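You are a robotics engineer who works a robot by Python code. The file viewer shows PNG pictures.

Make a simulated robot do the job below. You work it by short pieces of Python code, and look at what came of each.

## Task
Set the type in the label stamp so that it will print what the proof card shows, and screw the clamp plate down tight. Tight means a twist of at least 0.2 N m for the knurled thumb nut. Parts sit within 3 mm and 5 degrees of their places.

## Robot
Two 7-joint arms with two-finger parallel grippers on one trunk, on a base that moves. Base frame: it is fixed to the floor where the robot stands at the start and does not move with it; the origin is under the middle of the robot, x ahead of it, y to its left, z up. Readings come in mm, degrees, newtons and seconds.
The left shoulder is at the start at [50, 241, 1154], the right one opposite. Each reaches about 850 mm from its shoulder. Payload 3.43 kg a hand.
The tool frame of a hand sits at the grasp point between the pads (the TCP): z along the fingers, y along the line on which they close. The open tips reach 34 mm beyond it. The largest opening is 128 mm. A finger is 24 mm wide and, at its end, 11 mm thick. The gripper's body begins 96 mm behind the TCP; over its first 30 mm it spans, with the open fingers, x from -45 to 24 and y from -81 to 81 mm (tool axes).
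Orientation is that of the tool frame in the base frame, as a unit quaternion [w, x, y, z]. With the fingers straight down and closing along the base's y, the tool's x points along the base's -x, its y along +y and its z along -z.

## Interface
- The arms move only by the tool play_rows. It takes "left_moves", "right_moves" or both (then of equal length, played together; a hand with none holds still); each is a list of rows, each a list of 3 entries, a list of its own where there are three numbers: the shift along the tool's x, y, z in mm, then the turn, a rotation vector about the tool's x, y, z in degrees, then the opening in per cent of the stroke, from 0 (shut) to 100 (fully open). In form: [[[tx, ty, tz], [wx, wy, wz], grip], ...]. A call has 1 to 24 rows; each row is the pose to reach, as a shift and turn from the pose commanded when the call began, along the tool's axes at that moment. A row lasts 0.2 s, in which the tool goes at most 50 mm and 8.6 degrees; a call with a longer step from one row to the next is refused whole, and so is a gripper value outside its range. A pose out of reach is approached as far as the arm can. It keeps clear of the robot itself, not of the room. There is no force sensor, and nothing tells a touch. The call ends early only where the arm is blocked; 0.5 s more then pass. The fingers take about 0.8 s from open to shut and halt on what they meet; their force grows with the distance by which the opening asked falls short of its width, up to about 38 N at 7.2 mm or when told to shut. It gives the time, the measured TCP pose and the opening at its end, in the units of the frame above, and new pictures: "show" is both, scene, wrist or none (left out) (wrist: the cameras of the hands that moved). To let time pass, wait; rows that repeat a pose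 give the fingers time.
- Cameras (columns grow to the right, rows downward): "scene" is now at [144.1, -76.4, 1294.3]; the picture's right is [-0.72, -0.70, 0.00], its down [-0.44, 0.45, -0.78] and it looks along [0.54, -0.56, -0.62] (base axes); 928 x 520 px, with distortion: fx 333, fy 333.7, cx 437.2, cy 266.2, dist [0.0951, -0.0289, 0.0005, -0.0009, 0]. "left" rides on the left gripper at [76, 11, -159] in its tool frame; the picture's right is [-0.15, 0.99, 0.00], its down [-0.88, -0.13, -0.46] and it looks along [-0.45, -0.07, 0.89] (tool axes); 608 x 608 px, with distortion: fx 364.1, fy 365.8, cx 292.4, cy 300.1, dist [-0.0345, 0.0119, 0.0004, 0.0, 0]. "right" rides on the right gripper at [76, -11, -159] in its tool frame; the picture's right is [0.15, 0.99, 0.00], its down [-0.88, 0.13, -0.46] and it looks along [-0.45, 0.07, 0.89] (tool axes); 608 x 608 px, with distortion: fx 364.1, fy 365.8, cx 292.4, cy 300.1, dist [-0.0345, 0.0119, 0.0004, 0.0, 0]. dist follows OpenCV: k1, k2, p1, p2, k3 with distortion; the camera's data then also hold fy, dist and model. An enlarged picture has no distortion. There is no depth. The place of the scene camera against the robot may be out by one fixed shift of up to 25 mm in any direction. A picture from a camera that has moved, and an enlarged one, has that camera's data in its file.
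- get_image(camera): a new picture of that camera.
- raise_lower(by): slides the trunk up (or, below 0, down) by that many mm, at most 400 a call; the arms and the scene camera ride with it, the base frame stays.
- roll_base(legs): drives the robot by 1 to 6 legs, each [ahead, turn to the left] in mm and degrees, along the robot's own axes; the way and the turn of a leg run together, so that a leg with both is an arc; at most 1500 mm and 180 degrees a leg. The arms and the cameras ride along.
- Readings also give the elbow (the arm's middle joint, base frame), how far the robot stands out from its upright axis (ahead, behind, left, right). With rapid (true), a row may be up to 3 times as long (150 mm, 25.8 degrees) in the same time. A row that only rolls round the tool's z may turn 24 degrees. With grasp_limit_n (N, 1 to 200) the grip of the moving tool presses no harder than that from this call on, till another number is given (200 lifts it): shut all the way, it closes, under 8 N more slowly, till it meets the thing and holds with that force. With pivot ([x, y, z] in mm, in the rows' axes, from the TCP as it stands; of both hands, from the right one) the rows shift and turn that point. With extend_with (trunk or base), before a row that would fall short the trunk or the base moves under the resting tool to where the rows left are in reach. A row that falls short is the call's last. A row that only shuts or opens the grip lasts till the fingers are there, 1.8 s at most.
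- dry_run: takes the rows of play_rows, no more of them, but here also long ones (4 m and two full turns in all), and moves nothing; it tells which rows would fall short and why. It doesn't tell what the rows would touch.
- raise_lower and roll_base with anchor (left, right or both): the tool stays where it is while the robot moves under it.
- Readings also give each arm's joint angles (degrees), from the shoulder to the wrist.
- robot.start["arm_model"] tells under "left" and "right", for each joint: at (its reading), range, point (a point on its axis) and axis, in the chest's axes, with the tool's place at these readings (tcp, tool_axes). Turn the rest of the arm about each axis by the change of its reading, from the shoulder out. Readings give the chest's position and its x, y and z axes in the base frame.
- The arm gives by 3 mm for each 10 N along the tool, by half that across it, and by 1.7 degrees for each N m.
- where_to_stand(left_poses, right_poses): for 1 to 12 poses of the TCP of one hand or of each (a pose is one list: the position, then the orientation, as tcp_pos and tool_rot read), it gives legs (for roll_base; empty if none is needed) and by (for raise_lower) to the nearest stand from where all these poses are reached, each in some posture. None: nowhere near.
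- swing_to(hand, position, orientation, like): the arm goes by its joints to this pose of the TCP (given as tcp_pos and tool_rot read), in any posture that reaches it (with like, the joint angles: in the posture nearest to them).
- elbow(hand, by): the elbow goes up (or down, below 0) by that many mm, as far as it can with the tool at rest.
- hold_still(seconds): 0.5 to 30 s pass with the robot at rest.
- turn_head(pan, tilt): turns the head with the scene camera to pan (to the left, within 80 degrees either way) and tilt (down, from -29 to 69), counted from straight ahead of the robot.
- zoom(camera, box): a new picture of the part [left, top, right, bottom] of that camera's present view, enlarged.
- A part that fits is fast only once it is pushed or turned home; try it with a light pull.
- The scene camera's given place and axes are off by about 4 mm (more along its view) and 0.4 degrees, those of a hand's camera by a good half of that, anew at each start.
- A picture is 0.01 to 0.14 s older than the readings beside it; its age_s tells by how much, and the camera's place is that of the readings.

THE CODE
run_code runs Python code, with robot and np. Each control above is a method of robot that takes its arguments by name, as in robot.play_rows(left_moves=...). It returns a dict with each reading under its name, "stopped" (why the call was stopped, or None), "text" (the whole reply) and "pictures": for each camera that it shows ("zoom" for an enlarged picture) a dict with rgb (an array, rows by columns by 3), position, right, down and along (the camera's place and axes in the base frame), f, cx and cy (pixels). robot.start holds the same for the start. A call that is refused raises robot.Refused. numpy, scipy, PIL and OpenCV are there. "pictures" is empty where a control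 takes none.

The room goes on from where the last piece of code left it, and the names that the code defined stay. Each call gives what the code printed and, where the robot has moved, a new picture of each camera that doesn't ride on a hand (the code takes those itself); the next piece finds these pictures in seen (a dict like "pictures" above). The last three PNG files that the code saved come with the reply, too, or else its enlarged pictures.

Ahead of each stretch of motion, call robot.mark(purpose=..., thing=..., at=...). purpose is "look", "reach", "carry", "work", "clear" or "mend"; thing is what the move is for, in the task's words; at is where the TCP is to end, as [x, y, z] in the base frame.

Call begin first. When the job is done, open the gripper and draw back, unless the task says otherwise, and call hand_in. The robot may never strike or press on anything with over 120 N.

Request:
begin()

```text
The code runs in /workdir/runs/start0.
time: 0.0
left_tcp_pos: [372.2, -4.3, 1128.1]
left_tool_rot: [0.0, 0.0, 1.0, 0.0]
left_opening: 128.0
left_joint angles: [122.4, 12.1, -89.2, 91.1, -58.1, 96.5, -99.0]
left_elbow: [307.0, 287.1, 1316.4]
right_tcp_pos: [241.1, -367.6, 1133.0]
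right_tool_rot: [0.0, 0.0, 1.0, -0.001]
right_opening: 128.2
right_joint angles: [30.2, 112.3, 7.3, 125.5, -49.8, 107.4, -142.8]
right_elbow: [9.2, -529.5, 1267.8]
trunk travel left (down, up): [-325.0, 76.0]
robot x, y, heading: [-3.7, 0.1, -0.1]
stands out: [418.0, 280.0, 339.0, 600.0]
chest position: [0.1, -0.5, 1154.1]
chest axes: [[1.0, 0.0, 0.0], [0.0, 1.0, 0.0], [0.0, 0.0, 1.0]]
head pan, tilt: [-45.9, 38.7]
at 0 s; pictures: scene
```

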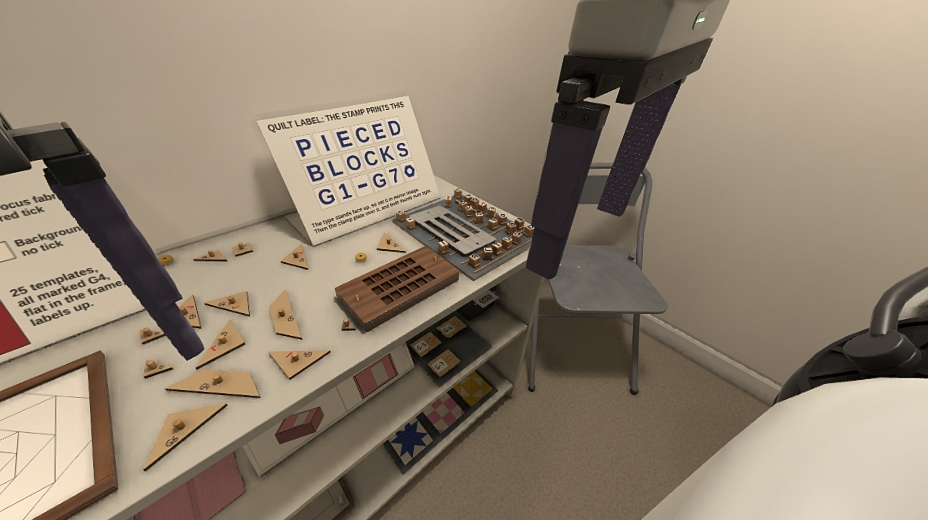

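```python
import numpy as np, cv2, json
from PIL import Image
s=robot.start
print({k:(v if k not in('pictures','arm_model','text') else '...') for k,v in s.items()})
print(s['arm_model'])
p=s['pictures']['scene']
print({k:v for k,v in p.items() if k!='rgb'})
z1=robot.zoom(camera='scene',box=[250,85,450,250])
z2=robot.zoom(camera='scene',box=[385,175,545,290])
z3=robot.zoom(camera='scene',box=[320,230,480,345])
for i,z in enumerate((z1,z2,z3)):
    pp=z['pictures']['zoom']; print(pp['rgb'].shape,{k:v for k,v in pp.items() if k!='rgb'})
```

```text
{'stopped': None, 'text': '...', 'time': 0.0, 'left_tcp_pos': [372.2, -4.3, 1128.1], 'left_tool_rot': [0.0, 0.0, 1.0, 0.0], 'left_opening': 128.0, 'left_joint angles': [122.4, 12.1, -89.2, 91.1, -58.1, 96.5, -99.0], 'left_elbow': [307.0, 287.1, 1316.4], 'right_tcp_pos': [241.1, -367.6, 1133.0], 'right_tool_rot': [0.0, 0.0, 1.0, -0.001], 'right_opening': 128.2, 'right_joint angles': [30.2, 112.3, 7.3, 125.5, -49.8, 107.4, -142.8], 'right_elbow': [9.2, -529.5, 1267.8], 'trunk travel left (down, up)': [-325.0, 76.0], 'robot x, y, heading': [-3.7, 0.1, -0.1], 'stands out': [418.0, 280.0, 339.0, 600.0], 'chest position': [0.1, -0.5, 1154.1], 'chest axes': [[1.0, 0.0, 0.0], [0.0, 1.0, 0.0], [0.0, 0.0, 1.0]], 'head pan, tilt': [-45.9, 38.7], 'pictures': '...', 'arm_model': '...'}
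{'left': {'at': [122.4, 12.13, -89.23, 91.06, -58.11, 96.54, -98.97], 'range': [[-66.0, 170.0], [-23.0, 147.0], [-147.0, 147.0], [2.0, 144.0], [-164.0, 164.0], [-115.0, 115.0], [-172.0, 172.0]], 'point': [[50.0, 176.8, 0.0], [50.0, 241.2, 0.0], [126.8, 260.7, 48.7], [309.3, 286.7, 164.9], [340.7, 196.4, 186.4], [372.4, -3.8, 209.7], [372.4, -3.8, 154.7]], 'axis': [[0.0, -1.0, 0.0], [-0.5359, 0.0, 0.8443], [-0.8255, -0.2101, -0.5239], [0.5382, -0.0131, -0.8427], [-0.1549, 0.9813, -0.1142], [0.9877, 0.1561, 0.0015], [-0.0016, 0.0001, 1.0]], 'slides': [False, False, False, False, False, False, False], 'tcp': [372.7, -3.8, -26.3], 'tool_axes': [[-1.0, -0.0002, -0.0016], [-0.0002, 1.0, -0.0001], [0.0016, -0.0001, -1.0]]}, 'right': {'at': [30.2, 112.26, 7.31, 125.52, -49.84, 107.37, -142.82], 'range': [[-66.0, 170.0], [-23.0, 147.0], [-147.0, 147.0], [2.0, 144.0], [-164.0, 164.0], [-115.0, 115.0], [-172.0, 172.0]], 'point': [[50.0, -176.7, 0.0], [50.0, -241.1, 0.0], [32.3, -327.2, 30.4], [6.9, -527.1, 113.5], [86.1, -486.2, 154.5], [241.1, -368.5, 215.4], [241.1, -368.5, 160.4]], 'axis': [[0.0, -1.0, 0.0], [-0.8643, 0.0, -0.503], [-0.1905, -0.9255, 0.3274], [-0.5717, 0.3757, 0.7294], [0.7602, 0.5769, 0.2987], [-0.6045, 0.7966, 0.0], [0.0001, 0.0, -1.0]], 'slides': [False, False, False, False, False, False, False], 'tcp': [241.2, -368.5, -20.6], 'tool_axes': [[-1.0, -0.0002, -0.0001], [-0.0002, 1.0, 0.0], [0.0001, 0.0, -1.0]]}}
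{'position': array([ 144.1,  -76.4, 1294.3]), 'right': array([-0.7177, -0.6963,  0.    ]), 'down': array([-0.4352,  0.4485, -0.7807]), 'along': array([ 0.5436, -0.5603, -0.625 ]), 'f': 333.0, 'cx': 437.2, 'cy': 266.2, 'fy': 333.7, 'dist': array([ 0.0951, -0.0289,  0.0005, -0.0009,  0.    ]), 'model': 'radial', 'age_s': 0.033}
(518, 928, 3) {'position': array([ 144.1,  -76.4, 1294.3]), 'right': array([-0.7177, -0.6963,  0.    ]), 'down': array([-0.4352,  0.4485, -0.7807]), 'along': array([ 0.5436, -0.5603, -0.625 ]), 'f': 1073.0, 'cx': 736.8, 'cy': 569.2, 'age_s': 0.033}
(518, 928, 3) {'position': array([ 144.1,  -76.4, 1294.3]), 'right': array([-0.7177, -0.6963,  0.    ]), 'down': array([-0.4352,  0.4485, -0.7807]), 'along': array([ 0.5436, -0.5603, -0.625 ]), 'f': 1512.9, 'cx': 339.4, 'cy': 410.5, 'age_s': 0.033}
(518, 928, 3) {'position': array([ 144.1,  -76.4, 1294.3]), 'right': array([-0.7177, -0.6963,  0.    ]), 'down': array([-0.4352,  0.4485, -0.7807]), 'along': array([ 0.5436, -0.5603, -0.625 ]), 'f': 1512.9, 'cx': 629.7, 'cy': 163.5, 'age_s': 0.033}
at 0 s; pictures: 002_zoom.png, 003_zoom.png, 004_zoom.png
```

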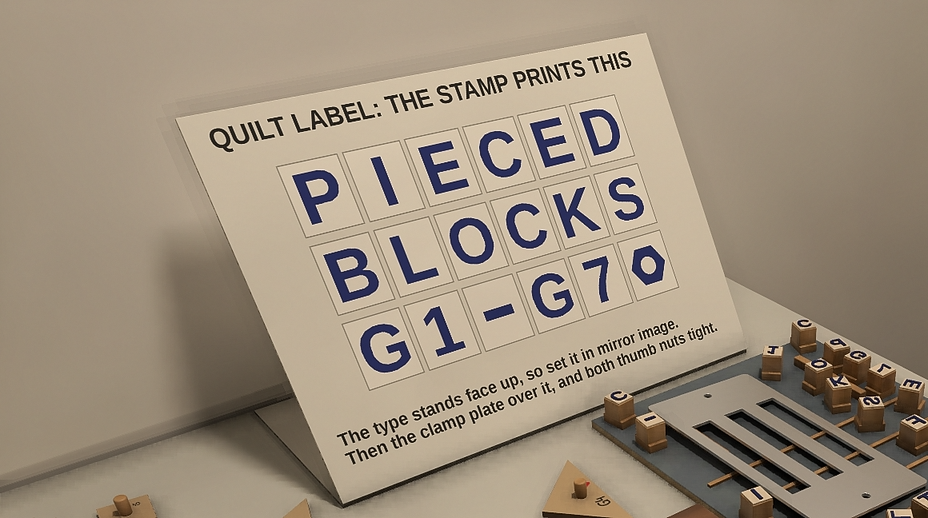

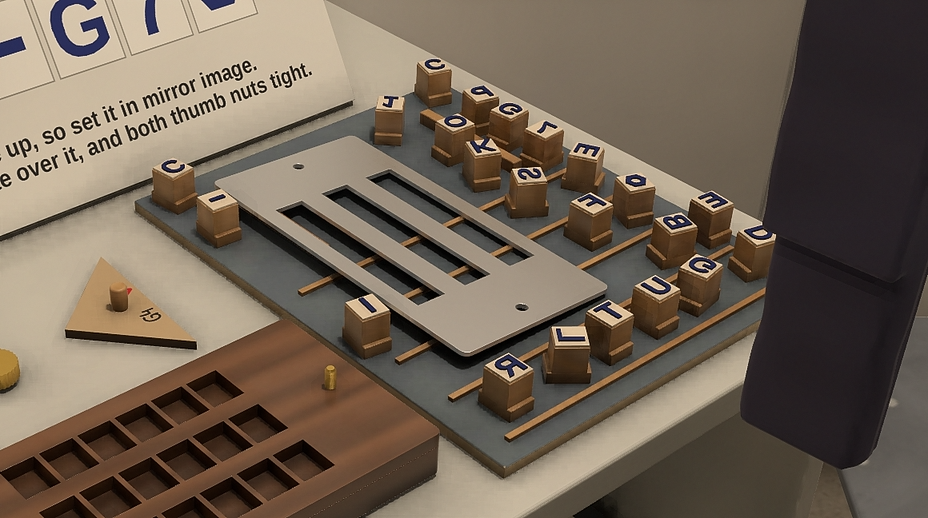

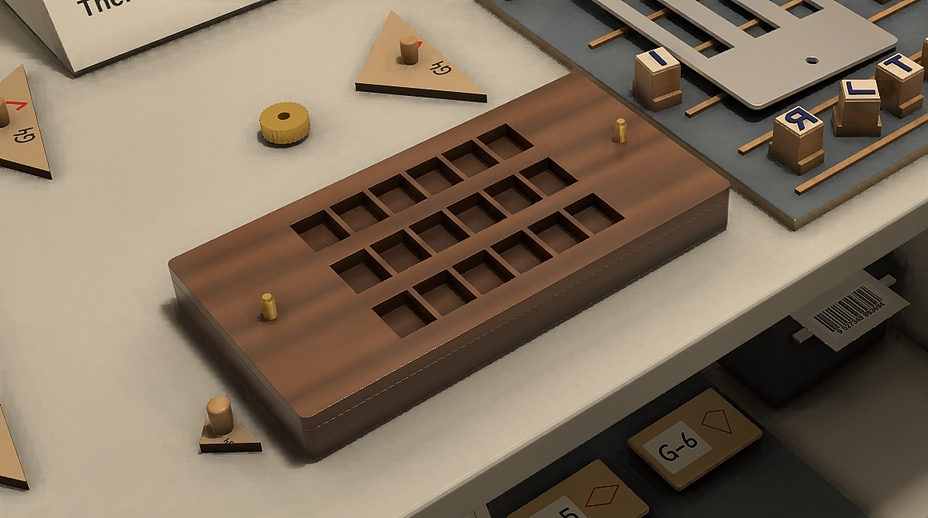

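```python
L=robot.get_image(camera='left'); R=robot.get_image(camera='right')
for r in (L,R):
    for k,pp in r['pictures'].items():
        print(k,{a:v for a,v in pp.items() if a!='rgb'})
        Image.fromarray(pp['rgb']).save(f'{k}0.png')
L0=L['pictures']['left'];R0=R['pictures']['right'];S0=s['pictures']['scene']
```

```text
left {'position': array([ 297.1,    7.8, 1286.5]), 'right': array([1.444e-01, 9.896e-01, 1.000e-04]), 'down': array([ 0.8801, -0.1285,  0.457 ]), 'along': array([ 0.4522, -0.0658, -0.8895]), 'f': 364.1, 'cx': 292.4, 'cy': 300.1, 'fy': 365.8, 'dist': array([-0.0345,  0.0119,  0.0004,  0.    ,  0.    ]), 'model': 'radial', 'age_s': 0.023}
right {'position': array([ 164.3, -379.1, 1293. ]), 'right': array([-0.1459,  0.9893,  0.0012]), 'down': array([0.8808, 0.1294, 0.4556]), 'along': array([ 0.4506,  0.0676, -0.8902]), 'f': 364.1, 'cx': 292.4, 'cy': 300.1, 'fy': 365.8, 'dist': array([-0.0345,  0.0119,  0.0004,  0.    ,  0.    ]), 'model': 'radial', 'age_s': 0.016}
at 0 s; pictures: left0.png, right0.png
```

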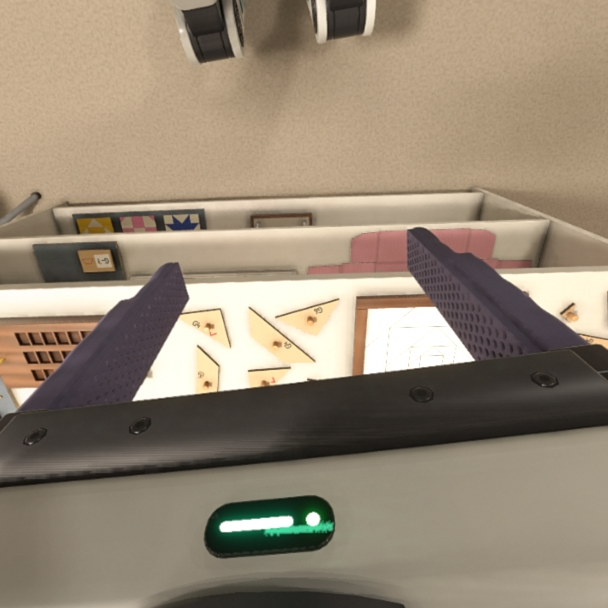

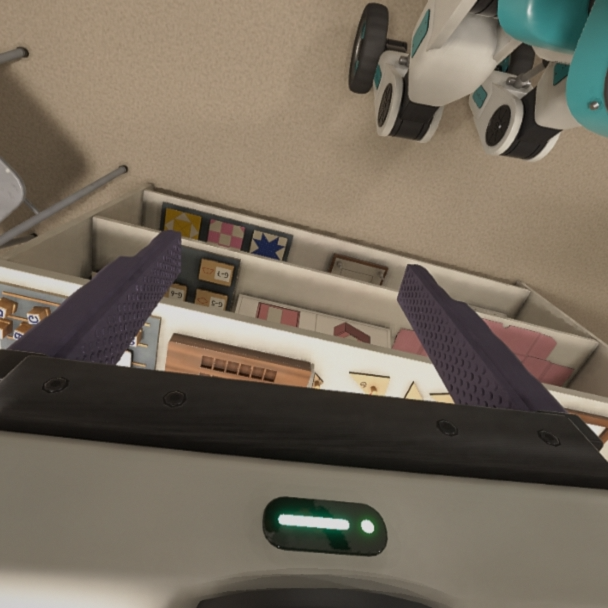

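```python
from scipy.spatial.transform import Rotation as Rot
def K_of(p):
    return np.array([[p['f'],0,p['cx']],[0,p.get('fy',p['f']),p['cy']],[0,0,1.]])
def D_of(p): return np.array(p.get('dist',np.zeros(5)),float)
def Rc(p):
    M=np.stack([p['right'],p['down'],p['along']],1).astype(float)
    u,_,vt=np.linalg.svd(M); return u@vt
def ray(p,uv):
    n=cv2.undistortPointsIter(np.array(uv,float).reshape(-1,1,2),K_of(p),D_of(p),None,None,(3,100,1e-9)).reshape(-1,2)
    d=(Rc(p)@np.c_[n,np.ones(len(n))].T).T
    return d/np.linalg.norm(d,axis=1,keepdims=True)
def onz(p,uv,z):
    d=ray(p,uv); o=np.array(p['position'],float)
    return o+d*((z-o[2])/d[:,2:3])
def proj(p,X):
    X=np.array(X,float).reshape(-1,3); c=(X-np.array(p['position']))@Rc(p)
    return cv2.projectPoints(c,np.zeros(3),np.zeros(3),K_of(p),D_of(p))[0].reshape(-1,2)
def tri(obs):
    A=np.zeros((3,3));b=np.zeros(3);rs=[]
    for p,uv in obs:
        d=ray(p,[uv])[0];o=np.array(p['position'],float);M=np.eye(3)-np.outer(d,d);A+=M;b+=M@o;rs.append((o,M))
    X=np.linalg.solve(A,b)
    return X,[round(float(np.linalg.norm(M@(X-o))),2) for o,M in rs]
def zoom(cam,box,name=None):
    pp=robot.zoom(camera=cam,box=[int(b) for b in box])['pictures']['zoom']
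    if name: Image.fromarray(pp['rgb']).save(name)
    return pp
Z1,Z2,Z3=[z['pictures']['zoom'] for z in (z1,z2,z3)]
a=zoom('left',[0,290,130,420],'a.png'); b=zoom('right',[150,290,340,420],'b.png'); c=zoom('left',[170,270,400,420],'c.png')
print(a['rgb'].shape,b['rgb'].shape)
```

```text
(608, 608, 3) (608, 608, 3)
at 0 s; pictures: a.png, b.png, c.png
```

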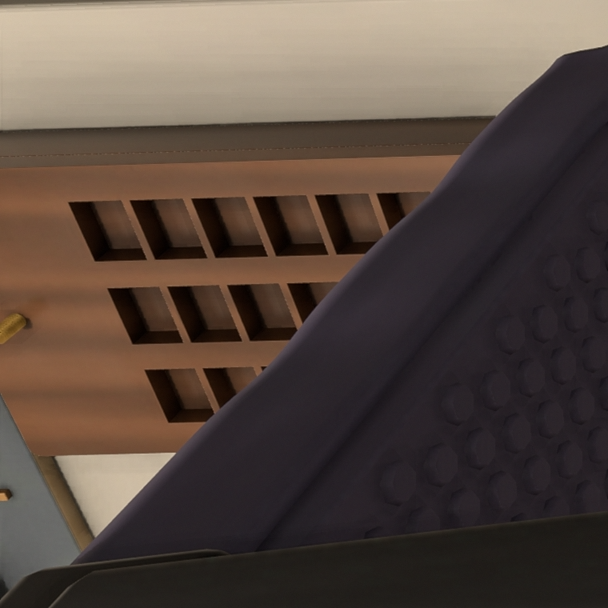

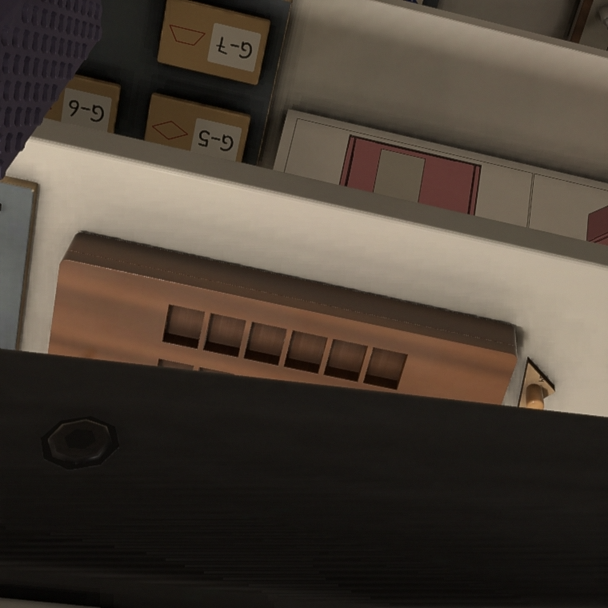

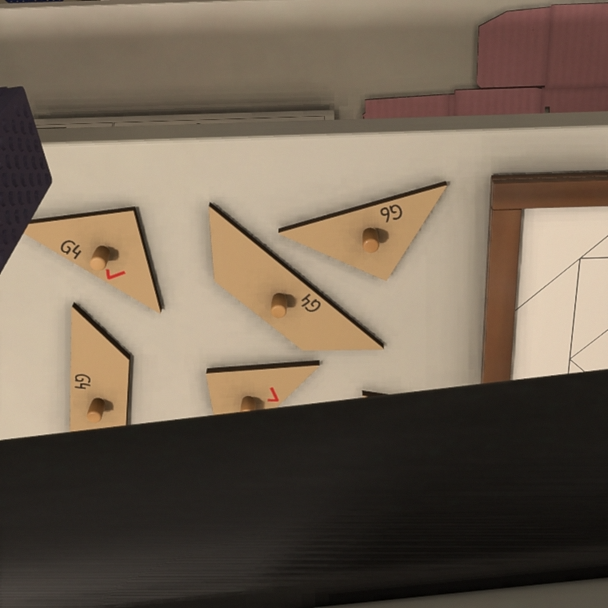

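```python
print(tri([(a,(69,202)),(b,(169,305))]))
print(tri([(a,(69,202)),(b,(169,305)),(Z3,(626,217))]))
print(tri([(a,(95,261)),(b,(163,341))]))
print(tri([(a,(95,261)),(b,(163,341)),(Z3,(597,193))]))
print(tri([(b,(408,354)),(Z3,(402,338))]))
X,_=tri([(a,(69,202)),(b,(169,305))])
zt=X[2]
print(onz(Z3,[(626,217),(597,193),(402,338),(372,311),(290,226),(507,123),(169,262),(302,420),(730,183),(575,70)],zt).round(1))
print(onz(Z2,[(135,203),(505,470),(440,90)],zt-25).round(1))
print(onz(S0,[(166,260),(361,257),(528,252),(130,520),(290,212),(440,178)],zt-25).round(1))
```

```text
(array([ 535.49297716, -473.75815798,  803.31112376]), [0.78, 0.78])
(array([ 533.89565074, -473.61803856,  808.76192936]), [3.38, 2.9, 5.32])
(array([ 559.27675187, -476.14727778,  803.67959903]), [1.15, 1.15])
(array([ 557.2931214 , -476.17671545,  809.05474964]), [3.42, 3.15, 5.38])
(array([ 545.31929239, -347.76781809,  812.09991628]), [3.36, 3.36])
[[ 542.8 -484.8  803.3]
 [ 566.4 -487.9  803.3]
 [ 557.1 -353.7  803.3]
 [ 580.7 -355.1  803.3]
 [ 657.2 -364.3  803.3]
 [ 642.7 -495.7  803.3]
 [ 677.3 -308.2  803.3]
 [ 549.5 -292.6  803.3]
 [ 523.3 -540.8  803.3]
 [ 651.9 -555.6  803.3]]
[[ 841.8 -602.2  778.3]
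 [ 496.6 -563.4  778.3]
 [ 804.4 -864.1  778.3]]
[[1080.5  -99.8  778.3]
 [ 758.7 -430.5  778.3]
 [ 464.5 -745.9  778.3]
 [ 517.3   78.5  778.3]
 [1096.7 -416.6  778.3]
 [ 945.3 -917.   778.3]]
at 0 s; pictures: none, as the robot has not moved
```

```python
a1=zoom('scene',[120,215,280,305],'a.png'); b1=zoom('scene',[330,225,420,280],'b.png'); c1=zoom('scene',[430,150,800,450],'c.png')
```

```text
at 0 s; pictures: a.png, b.png, c.png
```

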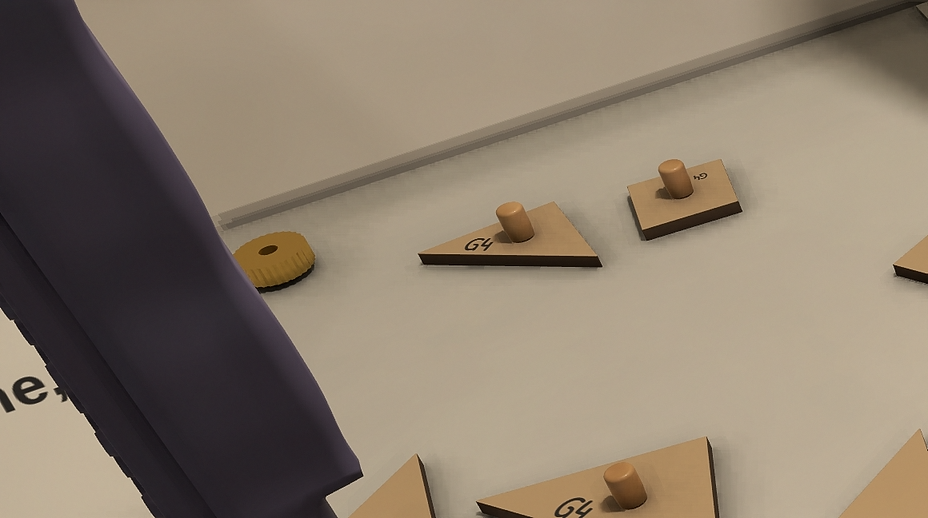

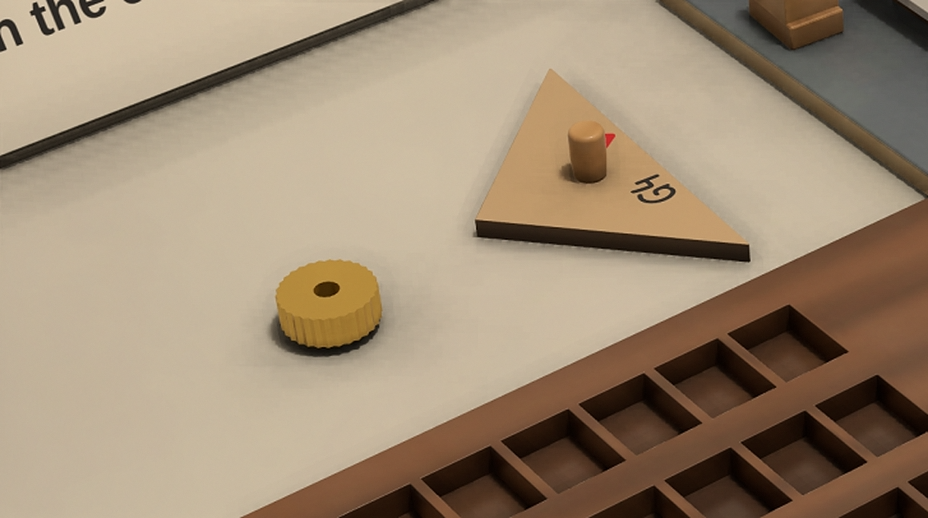

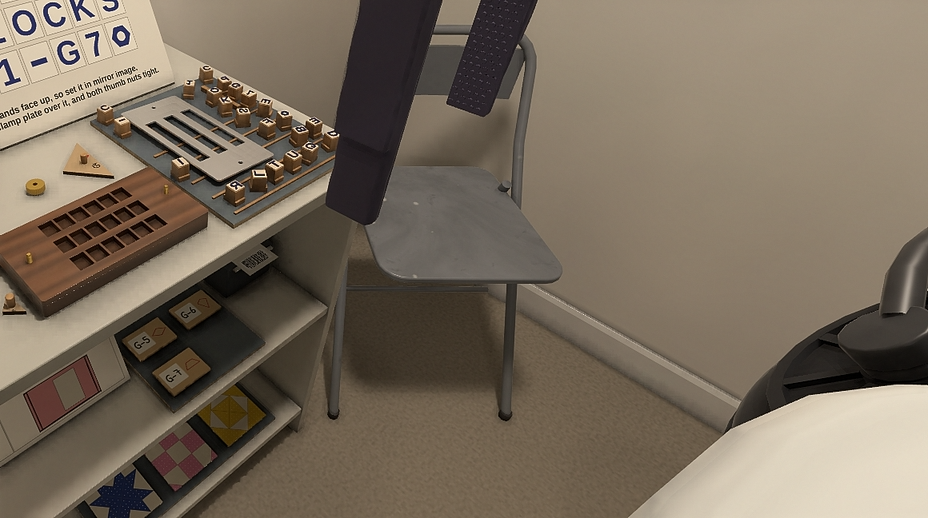

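```python
print('chair legs',onz(c1,[(334,417),(505,417)],0).round())
print('wall foot',onz(c1,[(520,320),(720,432)],0).round())
print('shelf foot',onz(c1,[(298,430)],0).round())
print('seat',onz(c1,[(385,278),(562,275)],450).round())
print('R cam: chair legs',onz(R0,[(125,170),(24,52)],0).round(),'shelf',onz(R0,[(148,187),(525,285)],0).round())
print('wheels',onz(R0,[(365,90),(352,70),(400,138),(440,125),(520,158),(555,140)],40).round())
print('wheels L',onz(L0,[(190,62),(243,50),(318,42),(372,35)],40).round())
print('L shelf',onz(L0,[(60,203),(478,187)],0).round())
print('nut2',onz(a1,[(268,250)],795).round(), 'nut1',onz(b1,[(327,289)],795).round())
def q_down(yaw):  # fingers down; tool y = base y rotated by yaw
    r=Rot.from_euler('z',yaw,degrees=True)*Rot.from_quat([0,1,0,0]); q=r.as_quat(); return [q[3],q[0],q[1],q[2]]
poses=[[800,-830,830]+q_down(0),[520,-830,830]+q_down(0),[820,-610,830]+q_down(0),[560,-360,830]+q_down(-6),[650,-490,830]+q_down(-6),[800,-830,830]+q_down(80),[800,-830,830]+q_down(-80)]
print(robot.where_to_stand(right_poses=poses)['text'])
```

```text
chair legs [[  406.  -918.     0.]
 [  109. -1206.     0.]]
wall foot [[  192. -1544.     0.]
 [ -271. -1520.     0.]]
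shelf foot [[ 449. -829.    0.]]
seat [[  406.  -959.   450.]
 [  157. -1212.   450.]]
R cam: chair legs [[  411.  -917.     0.]
 [  109. -1203.     0.]] shelf [[ 458. -840.    0.]
 [ 619.  620.    0.]]
wheels [[  66. -171.   40.]
 [  21. -221.   40.]
 [ 179.  -30.   40.]
 [ 123.   85.   40.]
 [ 176.  377.   40.]
 [ 107.  466.   40.]]
wheels L [[ 118. -268.   40.]
 [ 113. -109.   40.]
 [ 125.  107.   40.]
 [ 130.  261.   40.]]
L shelf [[ 451. -846.    0.]
 [ 610.  612.    0.]]
nut2 [[1060.  -99.  795.]] nut1 [[ 744. -422.  795.]]
legs: [[0.0, -74.1], [546.0, 0.0], [0.0, 134.1]]
by: 0.0
at 0 s; pictures: scene
```

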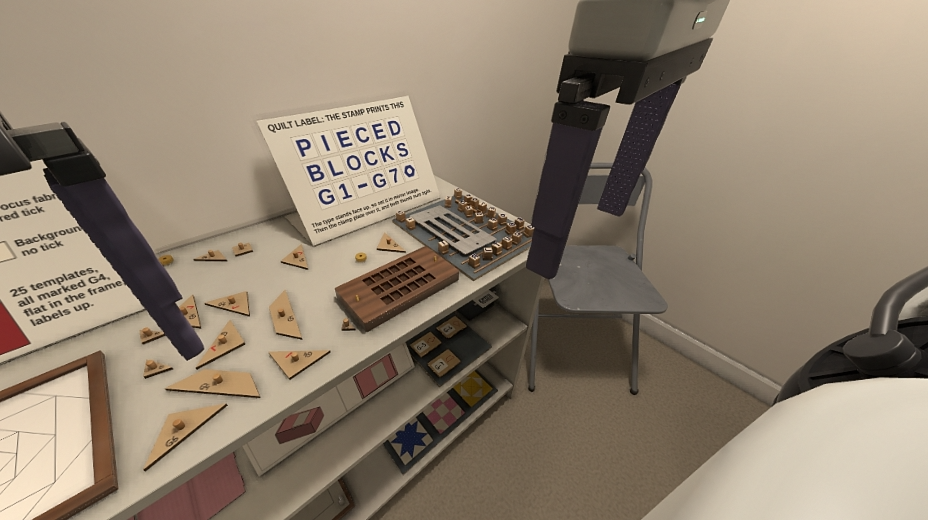

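```python
from scipy.optimize import least_squares
AM=s['arm_model']
def fk(h,q,full=False):
    m=AM[h]; Rm=np.eye(3); t=np.zeros(3); pts=[]
    for i in range(7):
        ax=np.array(m['axis'][i]);ax=ax/np.linalg.norm(ax);pt=np.array(m['point'][i])
        pts.append(Rm@pt+t)
        Ri=Rot.from_rotvec(ax*np.radians(q[i]-m['at'][i])).as_matrix()
        t=t+Rm@(pt-Ri@pt); Rm=Rm@Ri
    P=Rm@np.array(m['tcp'])+t; A=Rm@np.array(m['tool_axes']).T
    return (P,A,pts) if full else (P,A)
def Rdown(yaw): return Rot.from_euler('z',yaw,degrees=True).as_matrix()@np.diag([-1.,1,-1])
def ik(h,P,A,q0,w=0.02):
    rg=np.array(AM[h]['range'])
    q0=np.clip(q0,rg[:,0]+3.1,rg[:,1]-3.1)
    def f(q):
        p,a_=fk(h,q); return np.r_[p-P,200*Rot.from_matrix(a_@A.T).as_rotvec(),w*(q-q0)]
    r=least_squares(f,q0,bounds=(rg[:,0]+3,rg[:,1]-3),max_nfev=60)
    return r.x,np.linalg.norm(r.fun[:6])
def tochest(X,base,cz=1154.):
    c,sn=np.cos(np.radians(base[2])),np.sin(np.radians(base[2]))
    d=np.array(X,float)-np.array([base[0],base[1],cz]); return np.array([c*d[0]+sn*d[1],-sn*d[0]+c*d[1],d[2]])
print(fk('right',AM['right']['at']))
qn=np.array(AM['right']['at'])
pts={'trayFR':(790,-830),'trayNR':(520,-830),'trayFL':(820,-610),'trayNL':(530,-600),'blkNL':(570,-365),'blkFR':(630,-485),'studL':(610,-325),'nut1':(744,-422)}
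for base in [(180,-420,-6),(200,-480,-6),(200,-400,-20),(170,-450,10)]:
    print(base)
    for n,pp in pts.items():
        P=tochest([pp[0],pp[1],835],base)
        out=[]
        for yaw in (0,):
            q,e=ik('right',P,Rdown(yaw-base[2]),qn); out.append((q.round().astype(int).tolist(),round(e,1)))
        print('  ',n,P.round(),out)
```

```text
(array([ 241.2, -368.5,  -20.6]), array([[-1.e+00, -2.e-04,  1.e-04],
       [-2.e-04,  1.e+00,  0.e+00],
       [-1.e-04,  0.e+00, -1.e+00]]))
(180, -420, -6)
   trayFR [ 650. -344. -319.] [([84, 29, -96, 43, -90, 76, -169], np.float64(24.1))]
   trayNR [ 381. -372. -319.] [([27, 68, -31, 114, -109, 96, -152], np.float64(0.0))]
   trayFL [ 656. -122. -319.] [([82, -6, -85, 11, -97, 81, -169], np.float64(8.1))]
   trayNL [ 367. -142. -319.] [([-63, 144, 43, 124, -88, 49, -107], np.float64(27.4))]
   blkNL [ 382.   95. -319.] [([-63, 144, 53, 128, -88, 32, -100], np.float64(186.1))]
   blkFR [ 454.  -18. -319.] [([-63, 144, 48, 118, -83, 38, -113], np.float64(123.0))]
   studL [ 418.  139. -319.] [([-63, 144, 54, 126, -87, 30, -102], np.float64(224.0))]
   nut1 [ 561.   57. -319.] [([-63, 144, 50, 111, -81, 30, -119], np.float64(206.2))]
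(200, -480, -6)
   trayFR [ 623. -286. -319.] [([75, 25, -73, 44, -107, 88, -169], np.float64(0.1))]
   trayNR [ 355. -315. -319.] [([27, 64, -34, 123, -112, 99, -141], np.float64(0.0))]
   trayFL [ 630.  -64. -319.] [([79, -12, -64, 11, -120, 85, -164], np.float64(0.7))]
   trayNL [ 341.  -85. -319.] [([-63, 144, 46, 130, -90, 45, -100], np.float64(58.7))]
   blkNL [ 356.  153. -319.] [([-63, 144, 55, 131, -90, 30, -95], np.float64(225.9))]
   blkFR [ 428.   40. -319.] [([-63, 144, 50, 123, -86, 35, -107], np.float64(154.9))]
   studL [ 392.  197. -319.] [([-63, 144, 55, 129, -88, 27, -98], np.float64(263.7))]
   nut1 [ 535.  115. -319.] [([-63, 144, 52, 115, -83, 29, -114], np.float64(235.8))]
(200, -400, -20)
   trayFR [ 701. -202. -319.] [([85, 12, -101, 36, -90, 71, -169], np.float64(49.1))]
   trayNR [ 448. -295. -319.] [([45, 50, -45, 103, -115, 102, -160], np.float64(0.0))]
   trayFL [ 654.   15. -319.] [([-63, 144, 47, 102, -76, 29, -143], np.float64(221.3))]
   trayNL [ 379.  -75. -319.] [([-63, 144, 47, 125, -87, 44, -120], np.float64(69.9))]
   blkNL [ 336.  159. -319.] [([-63, 144, 55, 133, -90, 29, -107], np.float64(229.2))]
   blkFR [ 433.   67. -319.] [([-63, 144, 51, 123, -86, 33, -120], np.float64(174.8))]
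   studL [ 360.  211. -319.] [([-63, 144, 56, 131, -90, 27, -108], np.float64(270.8))]
   nut1 [ 519.  165. -319.] [([-63, 144, 53, 118, -84, 27, -124], np.float64(267.1))]
(170, -450, 10)
   trayFR [ 545. -482. -319.] [([63, 50, -55, 57, -111, 92, -169], np.float64(0.1))]
   trayNR [ 279. -435. -319.] [([-32, 62, 29, 126, -112, 100, -150], np.float64(0.0))]
   trayFL [ 612. -270. -319.] [([68, 24, -57, 50, -121, 95, -151], np.float64(0.0))]
   trayNL [ 328. -210. -319.] [([-56, 144, 31, 130, -91, 45, -90], np.float64(0.0))]
   blkNL [ 409.   14. -319.] [([-63, 144, 50, 124, -86, 37, -90], np.float64(133.4))]
   blkFR [ 447. -114. -319.] [([-63, 144, 44, 114, -81, 44, -103], np.float64(62.7))]
   studL [ 455.   47. -319.] [([-63, 144, 50, 120, -84, 34, -93], np.float64(165.7))]
   nut1 [ 570.  -72. -319.] [([67, 7, -62, 58, -122, 97, -127], np.float64(0.0))]
at 0 s; pictures: none, as the robot has not moved
```

```python
def ik_down(h,P,q0,w=0.05):
    rg=np.array(AM[h]['range'])[:6]
    def f(q):
        p,a_=fk(h,np.r_[q,0]); return np.r_[p-P,200*a_[:2,2],100*(a_[2,2]+1),w*(q-q0[:6])]
    r=least_squares(f,np.clip(q0[:6],rg[:,0]+3.1,rg[:,1]-3.1),bounds=(rg[:,0]+3,rg[:,1]-3),max_nfev=80)
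    p,a_,pts_=fk(h,np.r_[r.x,0],True)
    return r.x,np.linalg.norm(r.fun[:6]),np.degrees(np.arctan2(-a_[0,1],a_[1,1])),pts_[3]
qn=np.array([70,35,-60,80,-110,90,0.])
for base in [(200,-450,-6),(200,-400,-6),(190,-420,5),(190,-400,15)]:
    print(base)
    for n,pp in pts.items():
        P=tochest([pp[0],pp[1],835],base)
        q,e,y0,el=ik_down('right',P,qn)
        print('  ',n,P.round(),q.round().astype(int).tolist(),round(e,1),'world yaw at j7=0:',round(y0+base[2]),'elbow',el.round())
```

```text
(200, -450, -6)
   trayFR [ 626. -316. -319.] [73, 25, -64, 40, -114, 90] 0.1 world yaw at j7=0: -175 elbow [ 329. -357.  -75.]
   trayNR [ 358. -344. -319.] [55, 76, -68, 121, -103, 84] 0.1 world yaw at j7=0: -142 elbow [ 130. -537.  -47.]
   trayFL [ 633.  -94. -319.] [78, -4, -67, 22, -116, 87] 0.4 world yaw at j7=0: -162 elbow [ 352. -200.  -58.]
   trayNL [ 344. -115. -319.] [61, 36, -76, 122, -112, 99] 0.0 world yaw at j7=0: -104 elbow [ 283. -406. -123.]
   blkNL [ 359.  123. -319.] [67, -9, -82, 83, -114, 98] 0.0 world yaw at j7=0: -98 elbow [ 330. -174. -116.]
   blkFR [ 431.   10. -319.] [67, 9, -77, 89, -113, 98] 0.0 world yaw at j7=0: -111 elbow [ 336. -273. -117.]
   studL [ 395.  167. -319.] [68, -19, -80, 63, -116, 95] 0.1 world yaw at j7=0: -107 elbow [ 319. -123. -102.]
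   nut1 [ 538.   85. -319.] [74, -17, -72, 36, -117, 90] 0.2 world yaw at j7=0: -136 elbow [ 332. -134.  -75.]
(200, -400, -6)
   trayFR [ 632. -366. -319.] [75, 25, -63, 29, -114, 88] 0.2 world yaw at j7=0: -185 elbow [ 332. -356.  -64.]
   trayNR [ 363. -394. -319.] [55, 81, -68, 116, -100, 81] 0.1 world yaw at j7=0: -152 elbow [ 108. -545.  -31.]
   trayFL [ 639. -144. -319.] [77, 3, -67, 28, -116, 88] 0.3 world yaw at j7=0: -164 elbow [ 354. -240.  -64.]
   trayNL [ 349. -164. -319.] [59, 45, -73, 124, -111, 97] 0.0 world yaw at j7=0: -111 elbow [ 252. -447. -114.]
   blkNL [ 364.   73. -319.] [66, 0, -81, 92, -114, 99] 0.0 world yaw at j7=0: -98 elbow [ 335. -223. -121.]
   blkFR [ 437.  -40. -319.] [66, 18, -75, 94, -113, 98] 0.0 world yaw at j7=0: -114 elbow [ 327. -317. -119.]
   studL [ 400.  117. -319.] [68, -9, -80, 75, -115, 97] 0.0 world yaw at j7=0: -106 elbow [ 332. -174. -111.]
   nut1 [ 543.   35. -319.] [72, -6, -72, 49, -116, 93] 0.1 world yaw at j7=0: -134 elbow [ 344. -190.  -88.]
(190, -420, 5)
   trayFR [ 562. -461. -319.] [67, 47, -60, 53, -110, 91] 0.0 world yaw at j7=0: -173 elbow [ 261. -454.  -80.]
   trayNR [ 293. -437. -319.] [58, 98, -78, 124, -98, 71] 0.1 world yaw at j7=0: -147 elbow [  33. -551.   15.]
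   trayFL [ 611. -244. -319.] [71, 24, -65, 51, -114, 92] 0.1 world yaw at j7=0: -151 elbow [ 329. -348.  -85.]
   trayNL [ 323. -209. -319.] [56, 56, -71, 131, -110, 95] 0.1 world yaw at j7=0: -103 elbow [ 211. -487. -100.]
   blkNL [ 383.   22. -319.] [66, 9, -79, 97, -113, 99] 0.0 world yaw at j7=0: -91 elbow [ 334. -272. -123.]
   blkFR [ 433. -103. -319.] [64, 29, -73, 102, -112, 98] 0.0 world yaw at j7=0: -107 elbow [ 305. -373. -118.]
   studL [ 427.   58. -319.] [68, 1, -78, 82, -114, 98] 0.0 world yaw at j7=0: -99 elbow [ 339. -228. -114.]
   nut1 [ 552.  -50. -319.] [70, 8, -71, 62, -115, 94] 0.1 world yaw at j7=0: -125 elbow [ 344. -267.  -97.]
(190, -400, 15)
   trayFR [ 468. -571. -319.] [58, 67, -58, 64, -102, 87] 0.0 world yaw at j7=0: 189 elbow [ 173. -519.  -63.]
   trayNR [ 207. -501. -319.] [64, 117, -91, 126, -95, 64] 0.1 world yaw at j7=0: -155 elbow [ -59. -527.   52.]
   trayFL [ 554. -366. -319.] [65, 45, -62, 69, -110, 93] 0.0 world yaw at j7=0: -146 elbow [ 265. -447.  -90.]
   trayNL [ 277. -281. -319.] [53, 77, -72, 140, -109, 85] 0.1 world yaw at j7=0: -102 elbow [ 125. -539.  -49.]
   blkNL [ 376.  -65. -319.] [64, 25, -77, 111, -112, 99] 0.0 world yaw at j7=0: -84 elbow [ 311. -355. -125.]
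   blkFR [ 403. -196. -319.] [60, 47, -69, 114, -110, 96] 0.0 world yaw at j7=0: -102 elbow [ 250. -453. -108.]
   studL [ 425.  -36. -319.] [66, 18, -76, 97, -113, 99] 0.0 world yaw at j7=0: -91 elbow [ 326. -318. -120.]
   nut1 [ 529. -165. -319.] [67, 28, -68, 80, -112, 96] 0.0 world yaw at j7=0: -118 elbow [ 312. -371. -106.]
at 0 s; pictures: none, as the robot has not moved
```

```python
a=zoom('left',[150,0,400,120],'a.png'); b=zoom('right',[330,0,608,200],'b.png')
print(tri([(L0,(213,60)),(R0,(412,140))]), tri([(L0,(342,40)),(R0,(525,158))]))
```

```text
(array([ 178.84941554, -126.42608857,  473.0754611 ]), [5.23, 5.23]) (array([179.26218129, 119.33666757, 478.13833368]), [9.55, 9.55])
at 0 s; pictures: a.png, b.png
```

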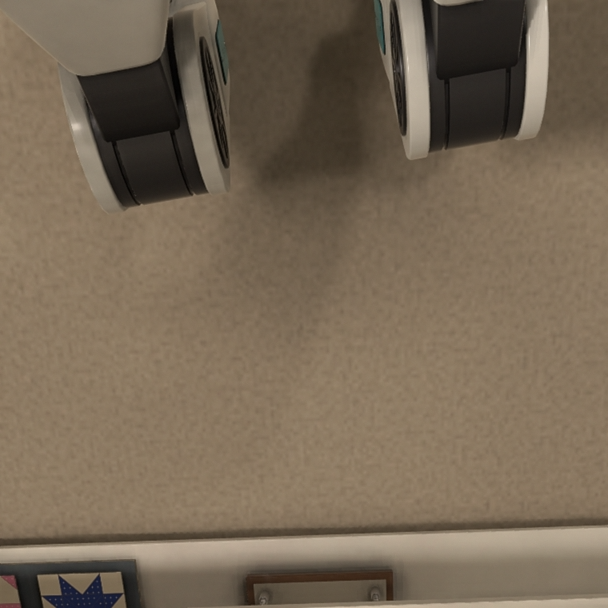

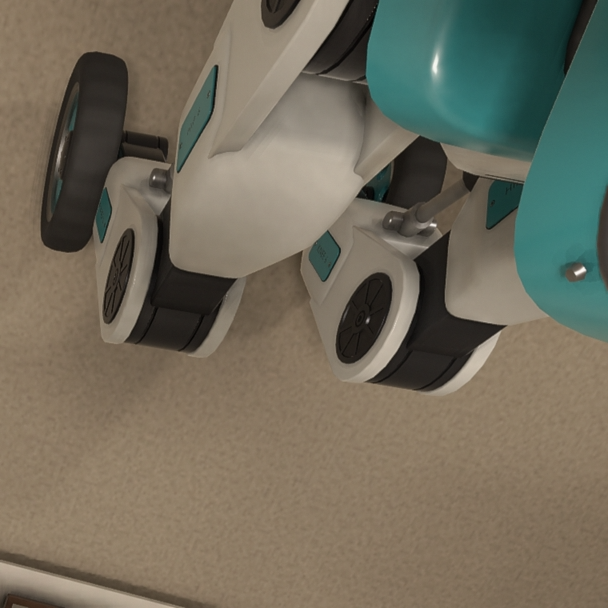

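```python
print('wall line',onz(a1,[(222,222),(600,105),(915,8)],785).round())
a2=zoom('scene',[0,100,300,380],'a.png')
print('card bottom',onz(Z1,[(342,502),(745,350),(255,410)],785).round())
```

```text
wall line [[1115.  -91.  785.]
 [1094. -242.  785.]
 [1072. -388.  785.]]
card bottom [[ 882. -370.  785.]
 [ 830. -796.  785.]
 [1075. -391.  785.]]
at 0 s; pictures: a.png
```

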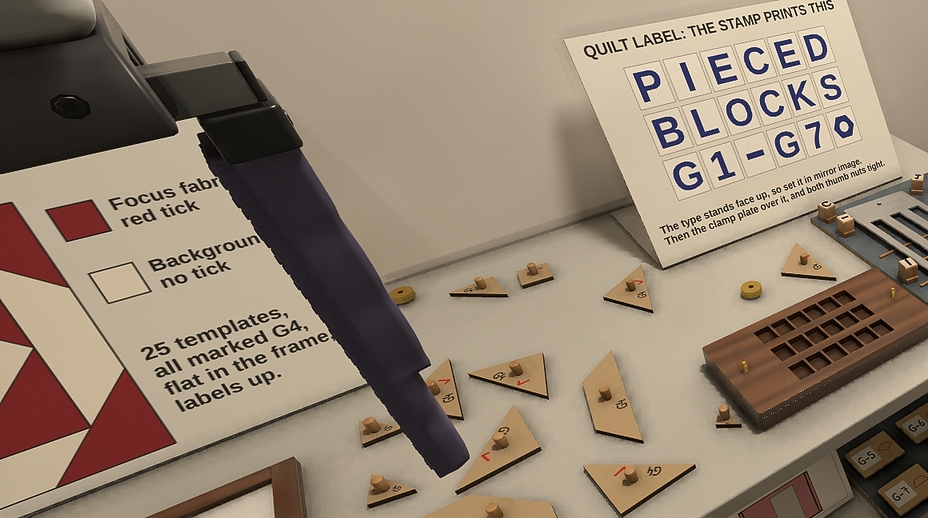

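```python
robot.mark(purpose='reach',thing='type in the tray (drive to the bench)',at=[417,-831,1133])
dx,dy=215+3.7,-440-0.1
ang=np.degrees(np.arctan2(dy,dx))
r=robot.roll_base(legs=[[0,float(ang+0.1)],[float(np.hypot(dx,dy)),0],[0,float(-6-ang)]])
print(r['text'])
r=robot.turn_head(pan=-18,tilt=55)
print(r['text'])
```

```text
time: 10.3
left_tcp_pos: [377.1, -728.4, 1127.6]
left_tool_rot: [0.0, 0.518, 0.856, 0.0]
left_opening: 128.0
left_joint angles: [122.4, 12.1, -89.2, 91.1, -58.1, 96.5, -99.0]
left_elbow: [604.9, -536.7, 1316.4]
right_tcp_pos: [-7.5, -781.8, 1134.4]
right_tool_rot: [0.0, 0.517, 0.856, 0.0]
right_opening: 128.2
right_joint angles: [30.2, 112.2, 7.3, 125.5, -49.9, 107.4, -142.8]
right_elbow: [-258.3, -647.4, 1266.5]
trunk travel left (down, up): [-325.0, 76.0]
robot x, y, heading: [209.1, -398.6, -62.2]
stands out: [418.0, 280.0, 339.0, 600.0]
chest position: [206.3, -397.0, 1154.9]
chest axes: [[0.4639, -0.8859, 0.0], [0.8859, 0.4639, 0.0], [0.0, 0.0, 1.0]]
head pan, tilt: [-45.9, 38.7]
stopped in leg 2: the robot was blocked (the scanner: something stands in the base's way); the commanded pose is now the measured one
time: 11.6
left_tcp_pos: [377.1, -728.4, 1127.6]
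left_tool_rot: [0.0, 0.518, 0.855, -0.001]
left_opening: 128.0
left_joint angles: [122.4, 12.1, -89.2, 91.1, -58.1, 96.5, -99.0]
left_elbow: [604.9, -536.7, 1316.4]
right_tcp_pos: [-7.5, -781.8, 1134.4]
right_tool_rot: [0.0, 0.517, 0.856, 0.0]
right_opening: 128.2
right_joint angles: [30.2, 112.2, 7.3, 125.5, -49.9, 107.4, -142.8]
right_elbow: [-258.3, -647.4, 1266.5]
trunk travel left (down, up): [-325.0, 76.0]
robot x, y, heading: [209.1, -398.6, -62.2]
stands out: [418.0, 280.0, 339.0, 600.0]
chest position: [206.3, -397.0, 1155.0]
chest axes: [[0.4639, -0.8859, 0.0], [0.8859, 0.4639, 0.0], [0.0, 0.0, 1.0]]
head pan, tilt: [-18.0, 55.0]
at 12 s; pictures: scene
```

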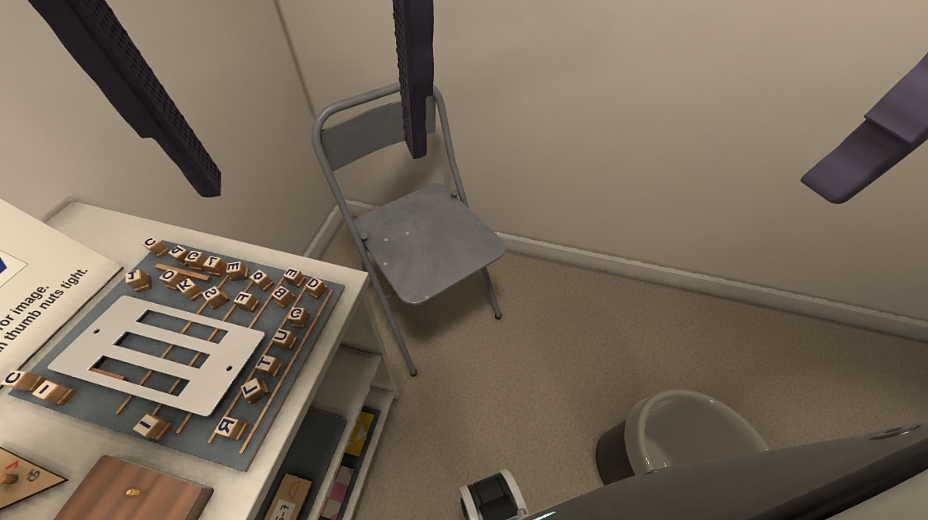

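```python
S1=seen['scene']; print({k:v for k,v in S1.items() if k!='rgb'})
print('bin foot',onz(S1,[(597,455),(612,428),(605,480)],0).round())
for z in (250,300,350): print('rim',z,onz(S1,[(626,425),(680,390),(768,448),(632,470)],z).round().tolist())
print('chair',onz(S1,[(414,375),(499,317)],0).round(),'shelf foot',onz(S1,[(396,398)],0).round())
print('knee',onz(S1,[(462,485),(505,470)],475).round())
L1=robot.get_image(camera='left')['pictures']['left'];R1=robot.get_image(camera='right')['pictures']['right']
Image.fromarray(L1['rgb']).save('a.png');Image.fromarray(R1['rgb']).save('b.png')
```

```text
{'position': array([ 254.1, -544.9, 1266.5]), 'right': array([-0.986 , -0.1669,  0.    ]), 'down': array([-0.1368,  0.8077, -0.5735]), 'along': array([ 0.0957, -0.5655, -0.8192]), 'f': 333.0, 'cx': 437.2, 'cy': 266.2, 'fy': 333.7, 'dist': array([ 0.0951, -0.0289,  0.0005, -0.0009,  0.    ]), 'model': 'radial', 'age_s': 0.028}
bin foot [[-232. -773.    0.]
 [-290. -863.    0.]
 [-247. -709.    0.]]
rim 250 [[-220.0, -815.0, 250.0], [-382.0, -938.0, 250.0], [-561.0, -828.0, 250.0], [-217.0, -711.0, 250.0]]
rim 300 [[-197.0, -802.0, 300.0], [-351.0, -919.0, 300.0], [-521.0, -814.0, 300.0], [-194.0, -703.0, 300.0]]
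rim 350 [[-174.0, -788.0, 350.0], [-320.0, -900.0, 350.0], [-481.0, -800.0, 350.0], [-171.0, -695.0, 350.0]]
chair [[  405.  -915.     0.]
 [  104. -1207.     0.]] shelf foot [[ 452. -826.    0.]]
knee [[ 212. -589.  475.]
 [ 131. -628.  475.]]
at 12 s; pictures: a.png, b.png
```

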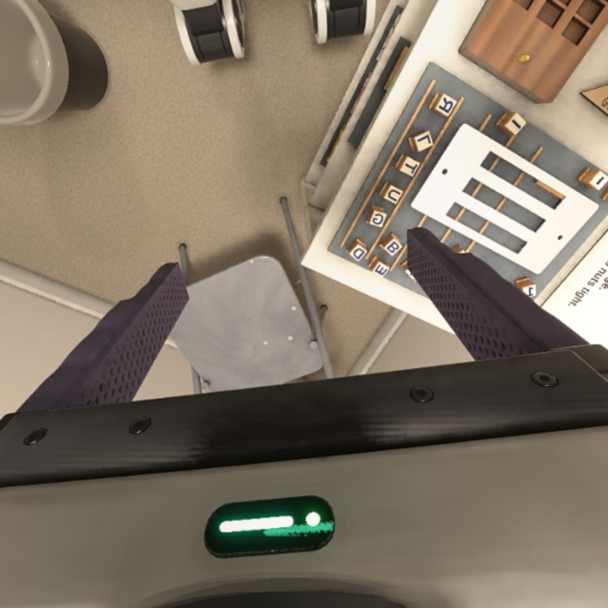

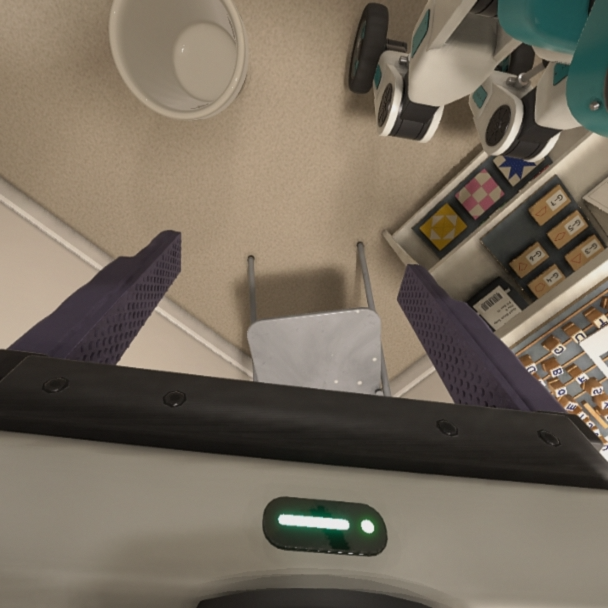

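```python
T1=zoom('scene',[115,225,265,310],'a.png'); T2=zoom('scene',[200,260,350,345],'b.png'); T3=zoom('scene',[130,340,310,445],'c.png')
T4=zoom('scene',[0,290,290,440])
U1=zoom('left',[330,50,608,328]);U2=zoom('left',[330,170,450,290]);U3=zoom('left',[390,80,540,200]); U4=zoom('left',[450,0,608,130])
```

```text
at 12 s; pictures: a.png, b.png, c.png
```

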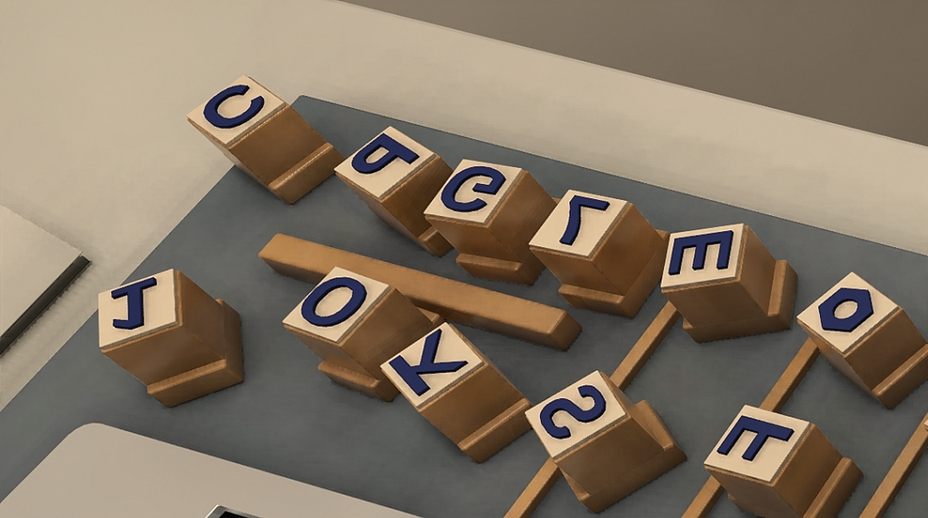

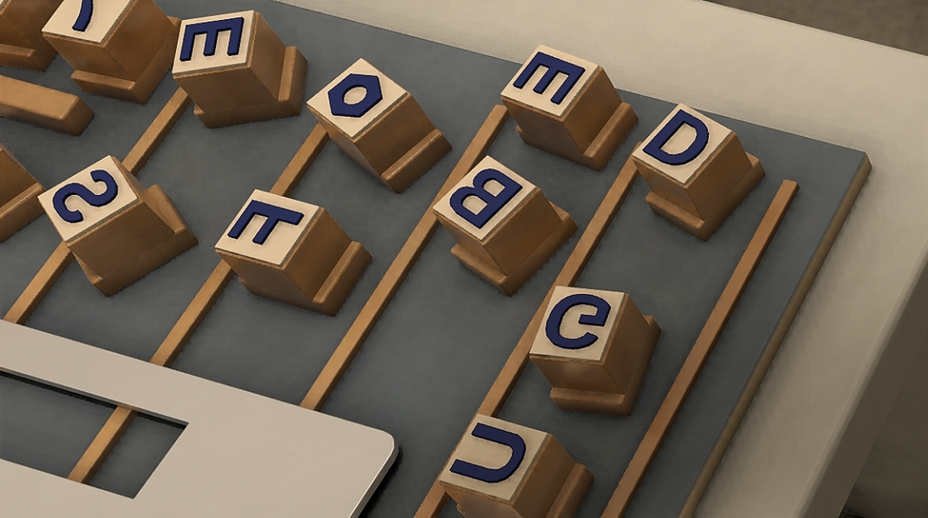

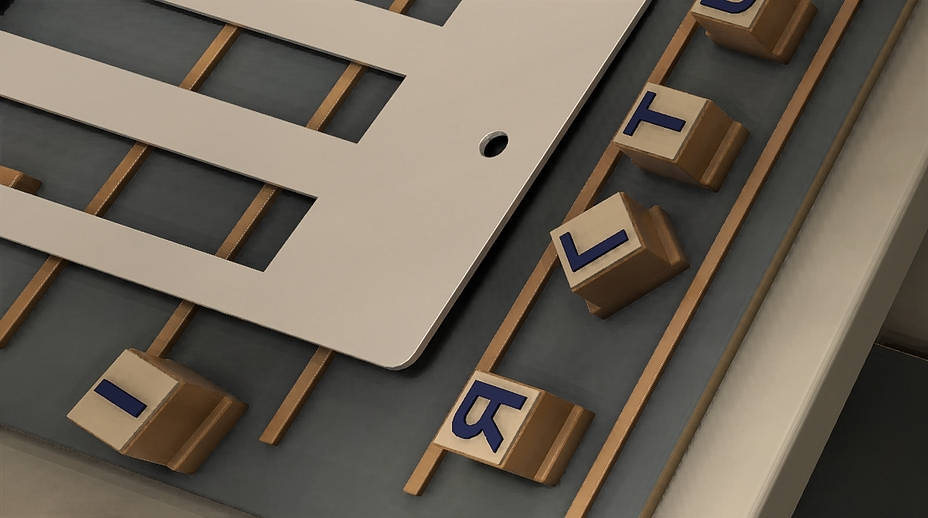

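```python
Image.fromarray(T4['rgb']).save('a.png');Image.fromarray(U1['rgb']).save('b.png');Image.fromarray(U3['rgb']).save('c.png')
```

```text
at 12 s; pictures: a.png, b.png, c.png
```

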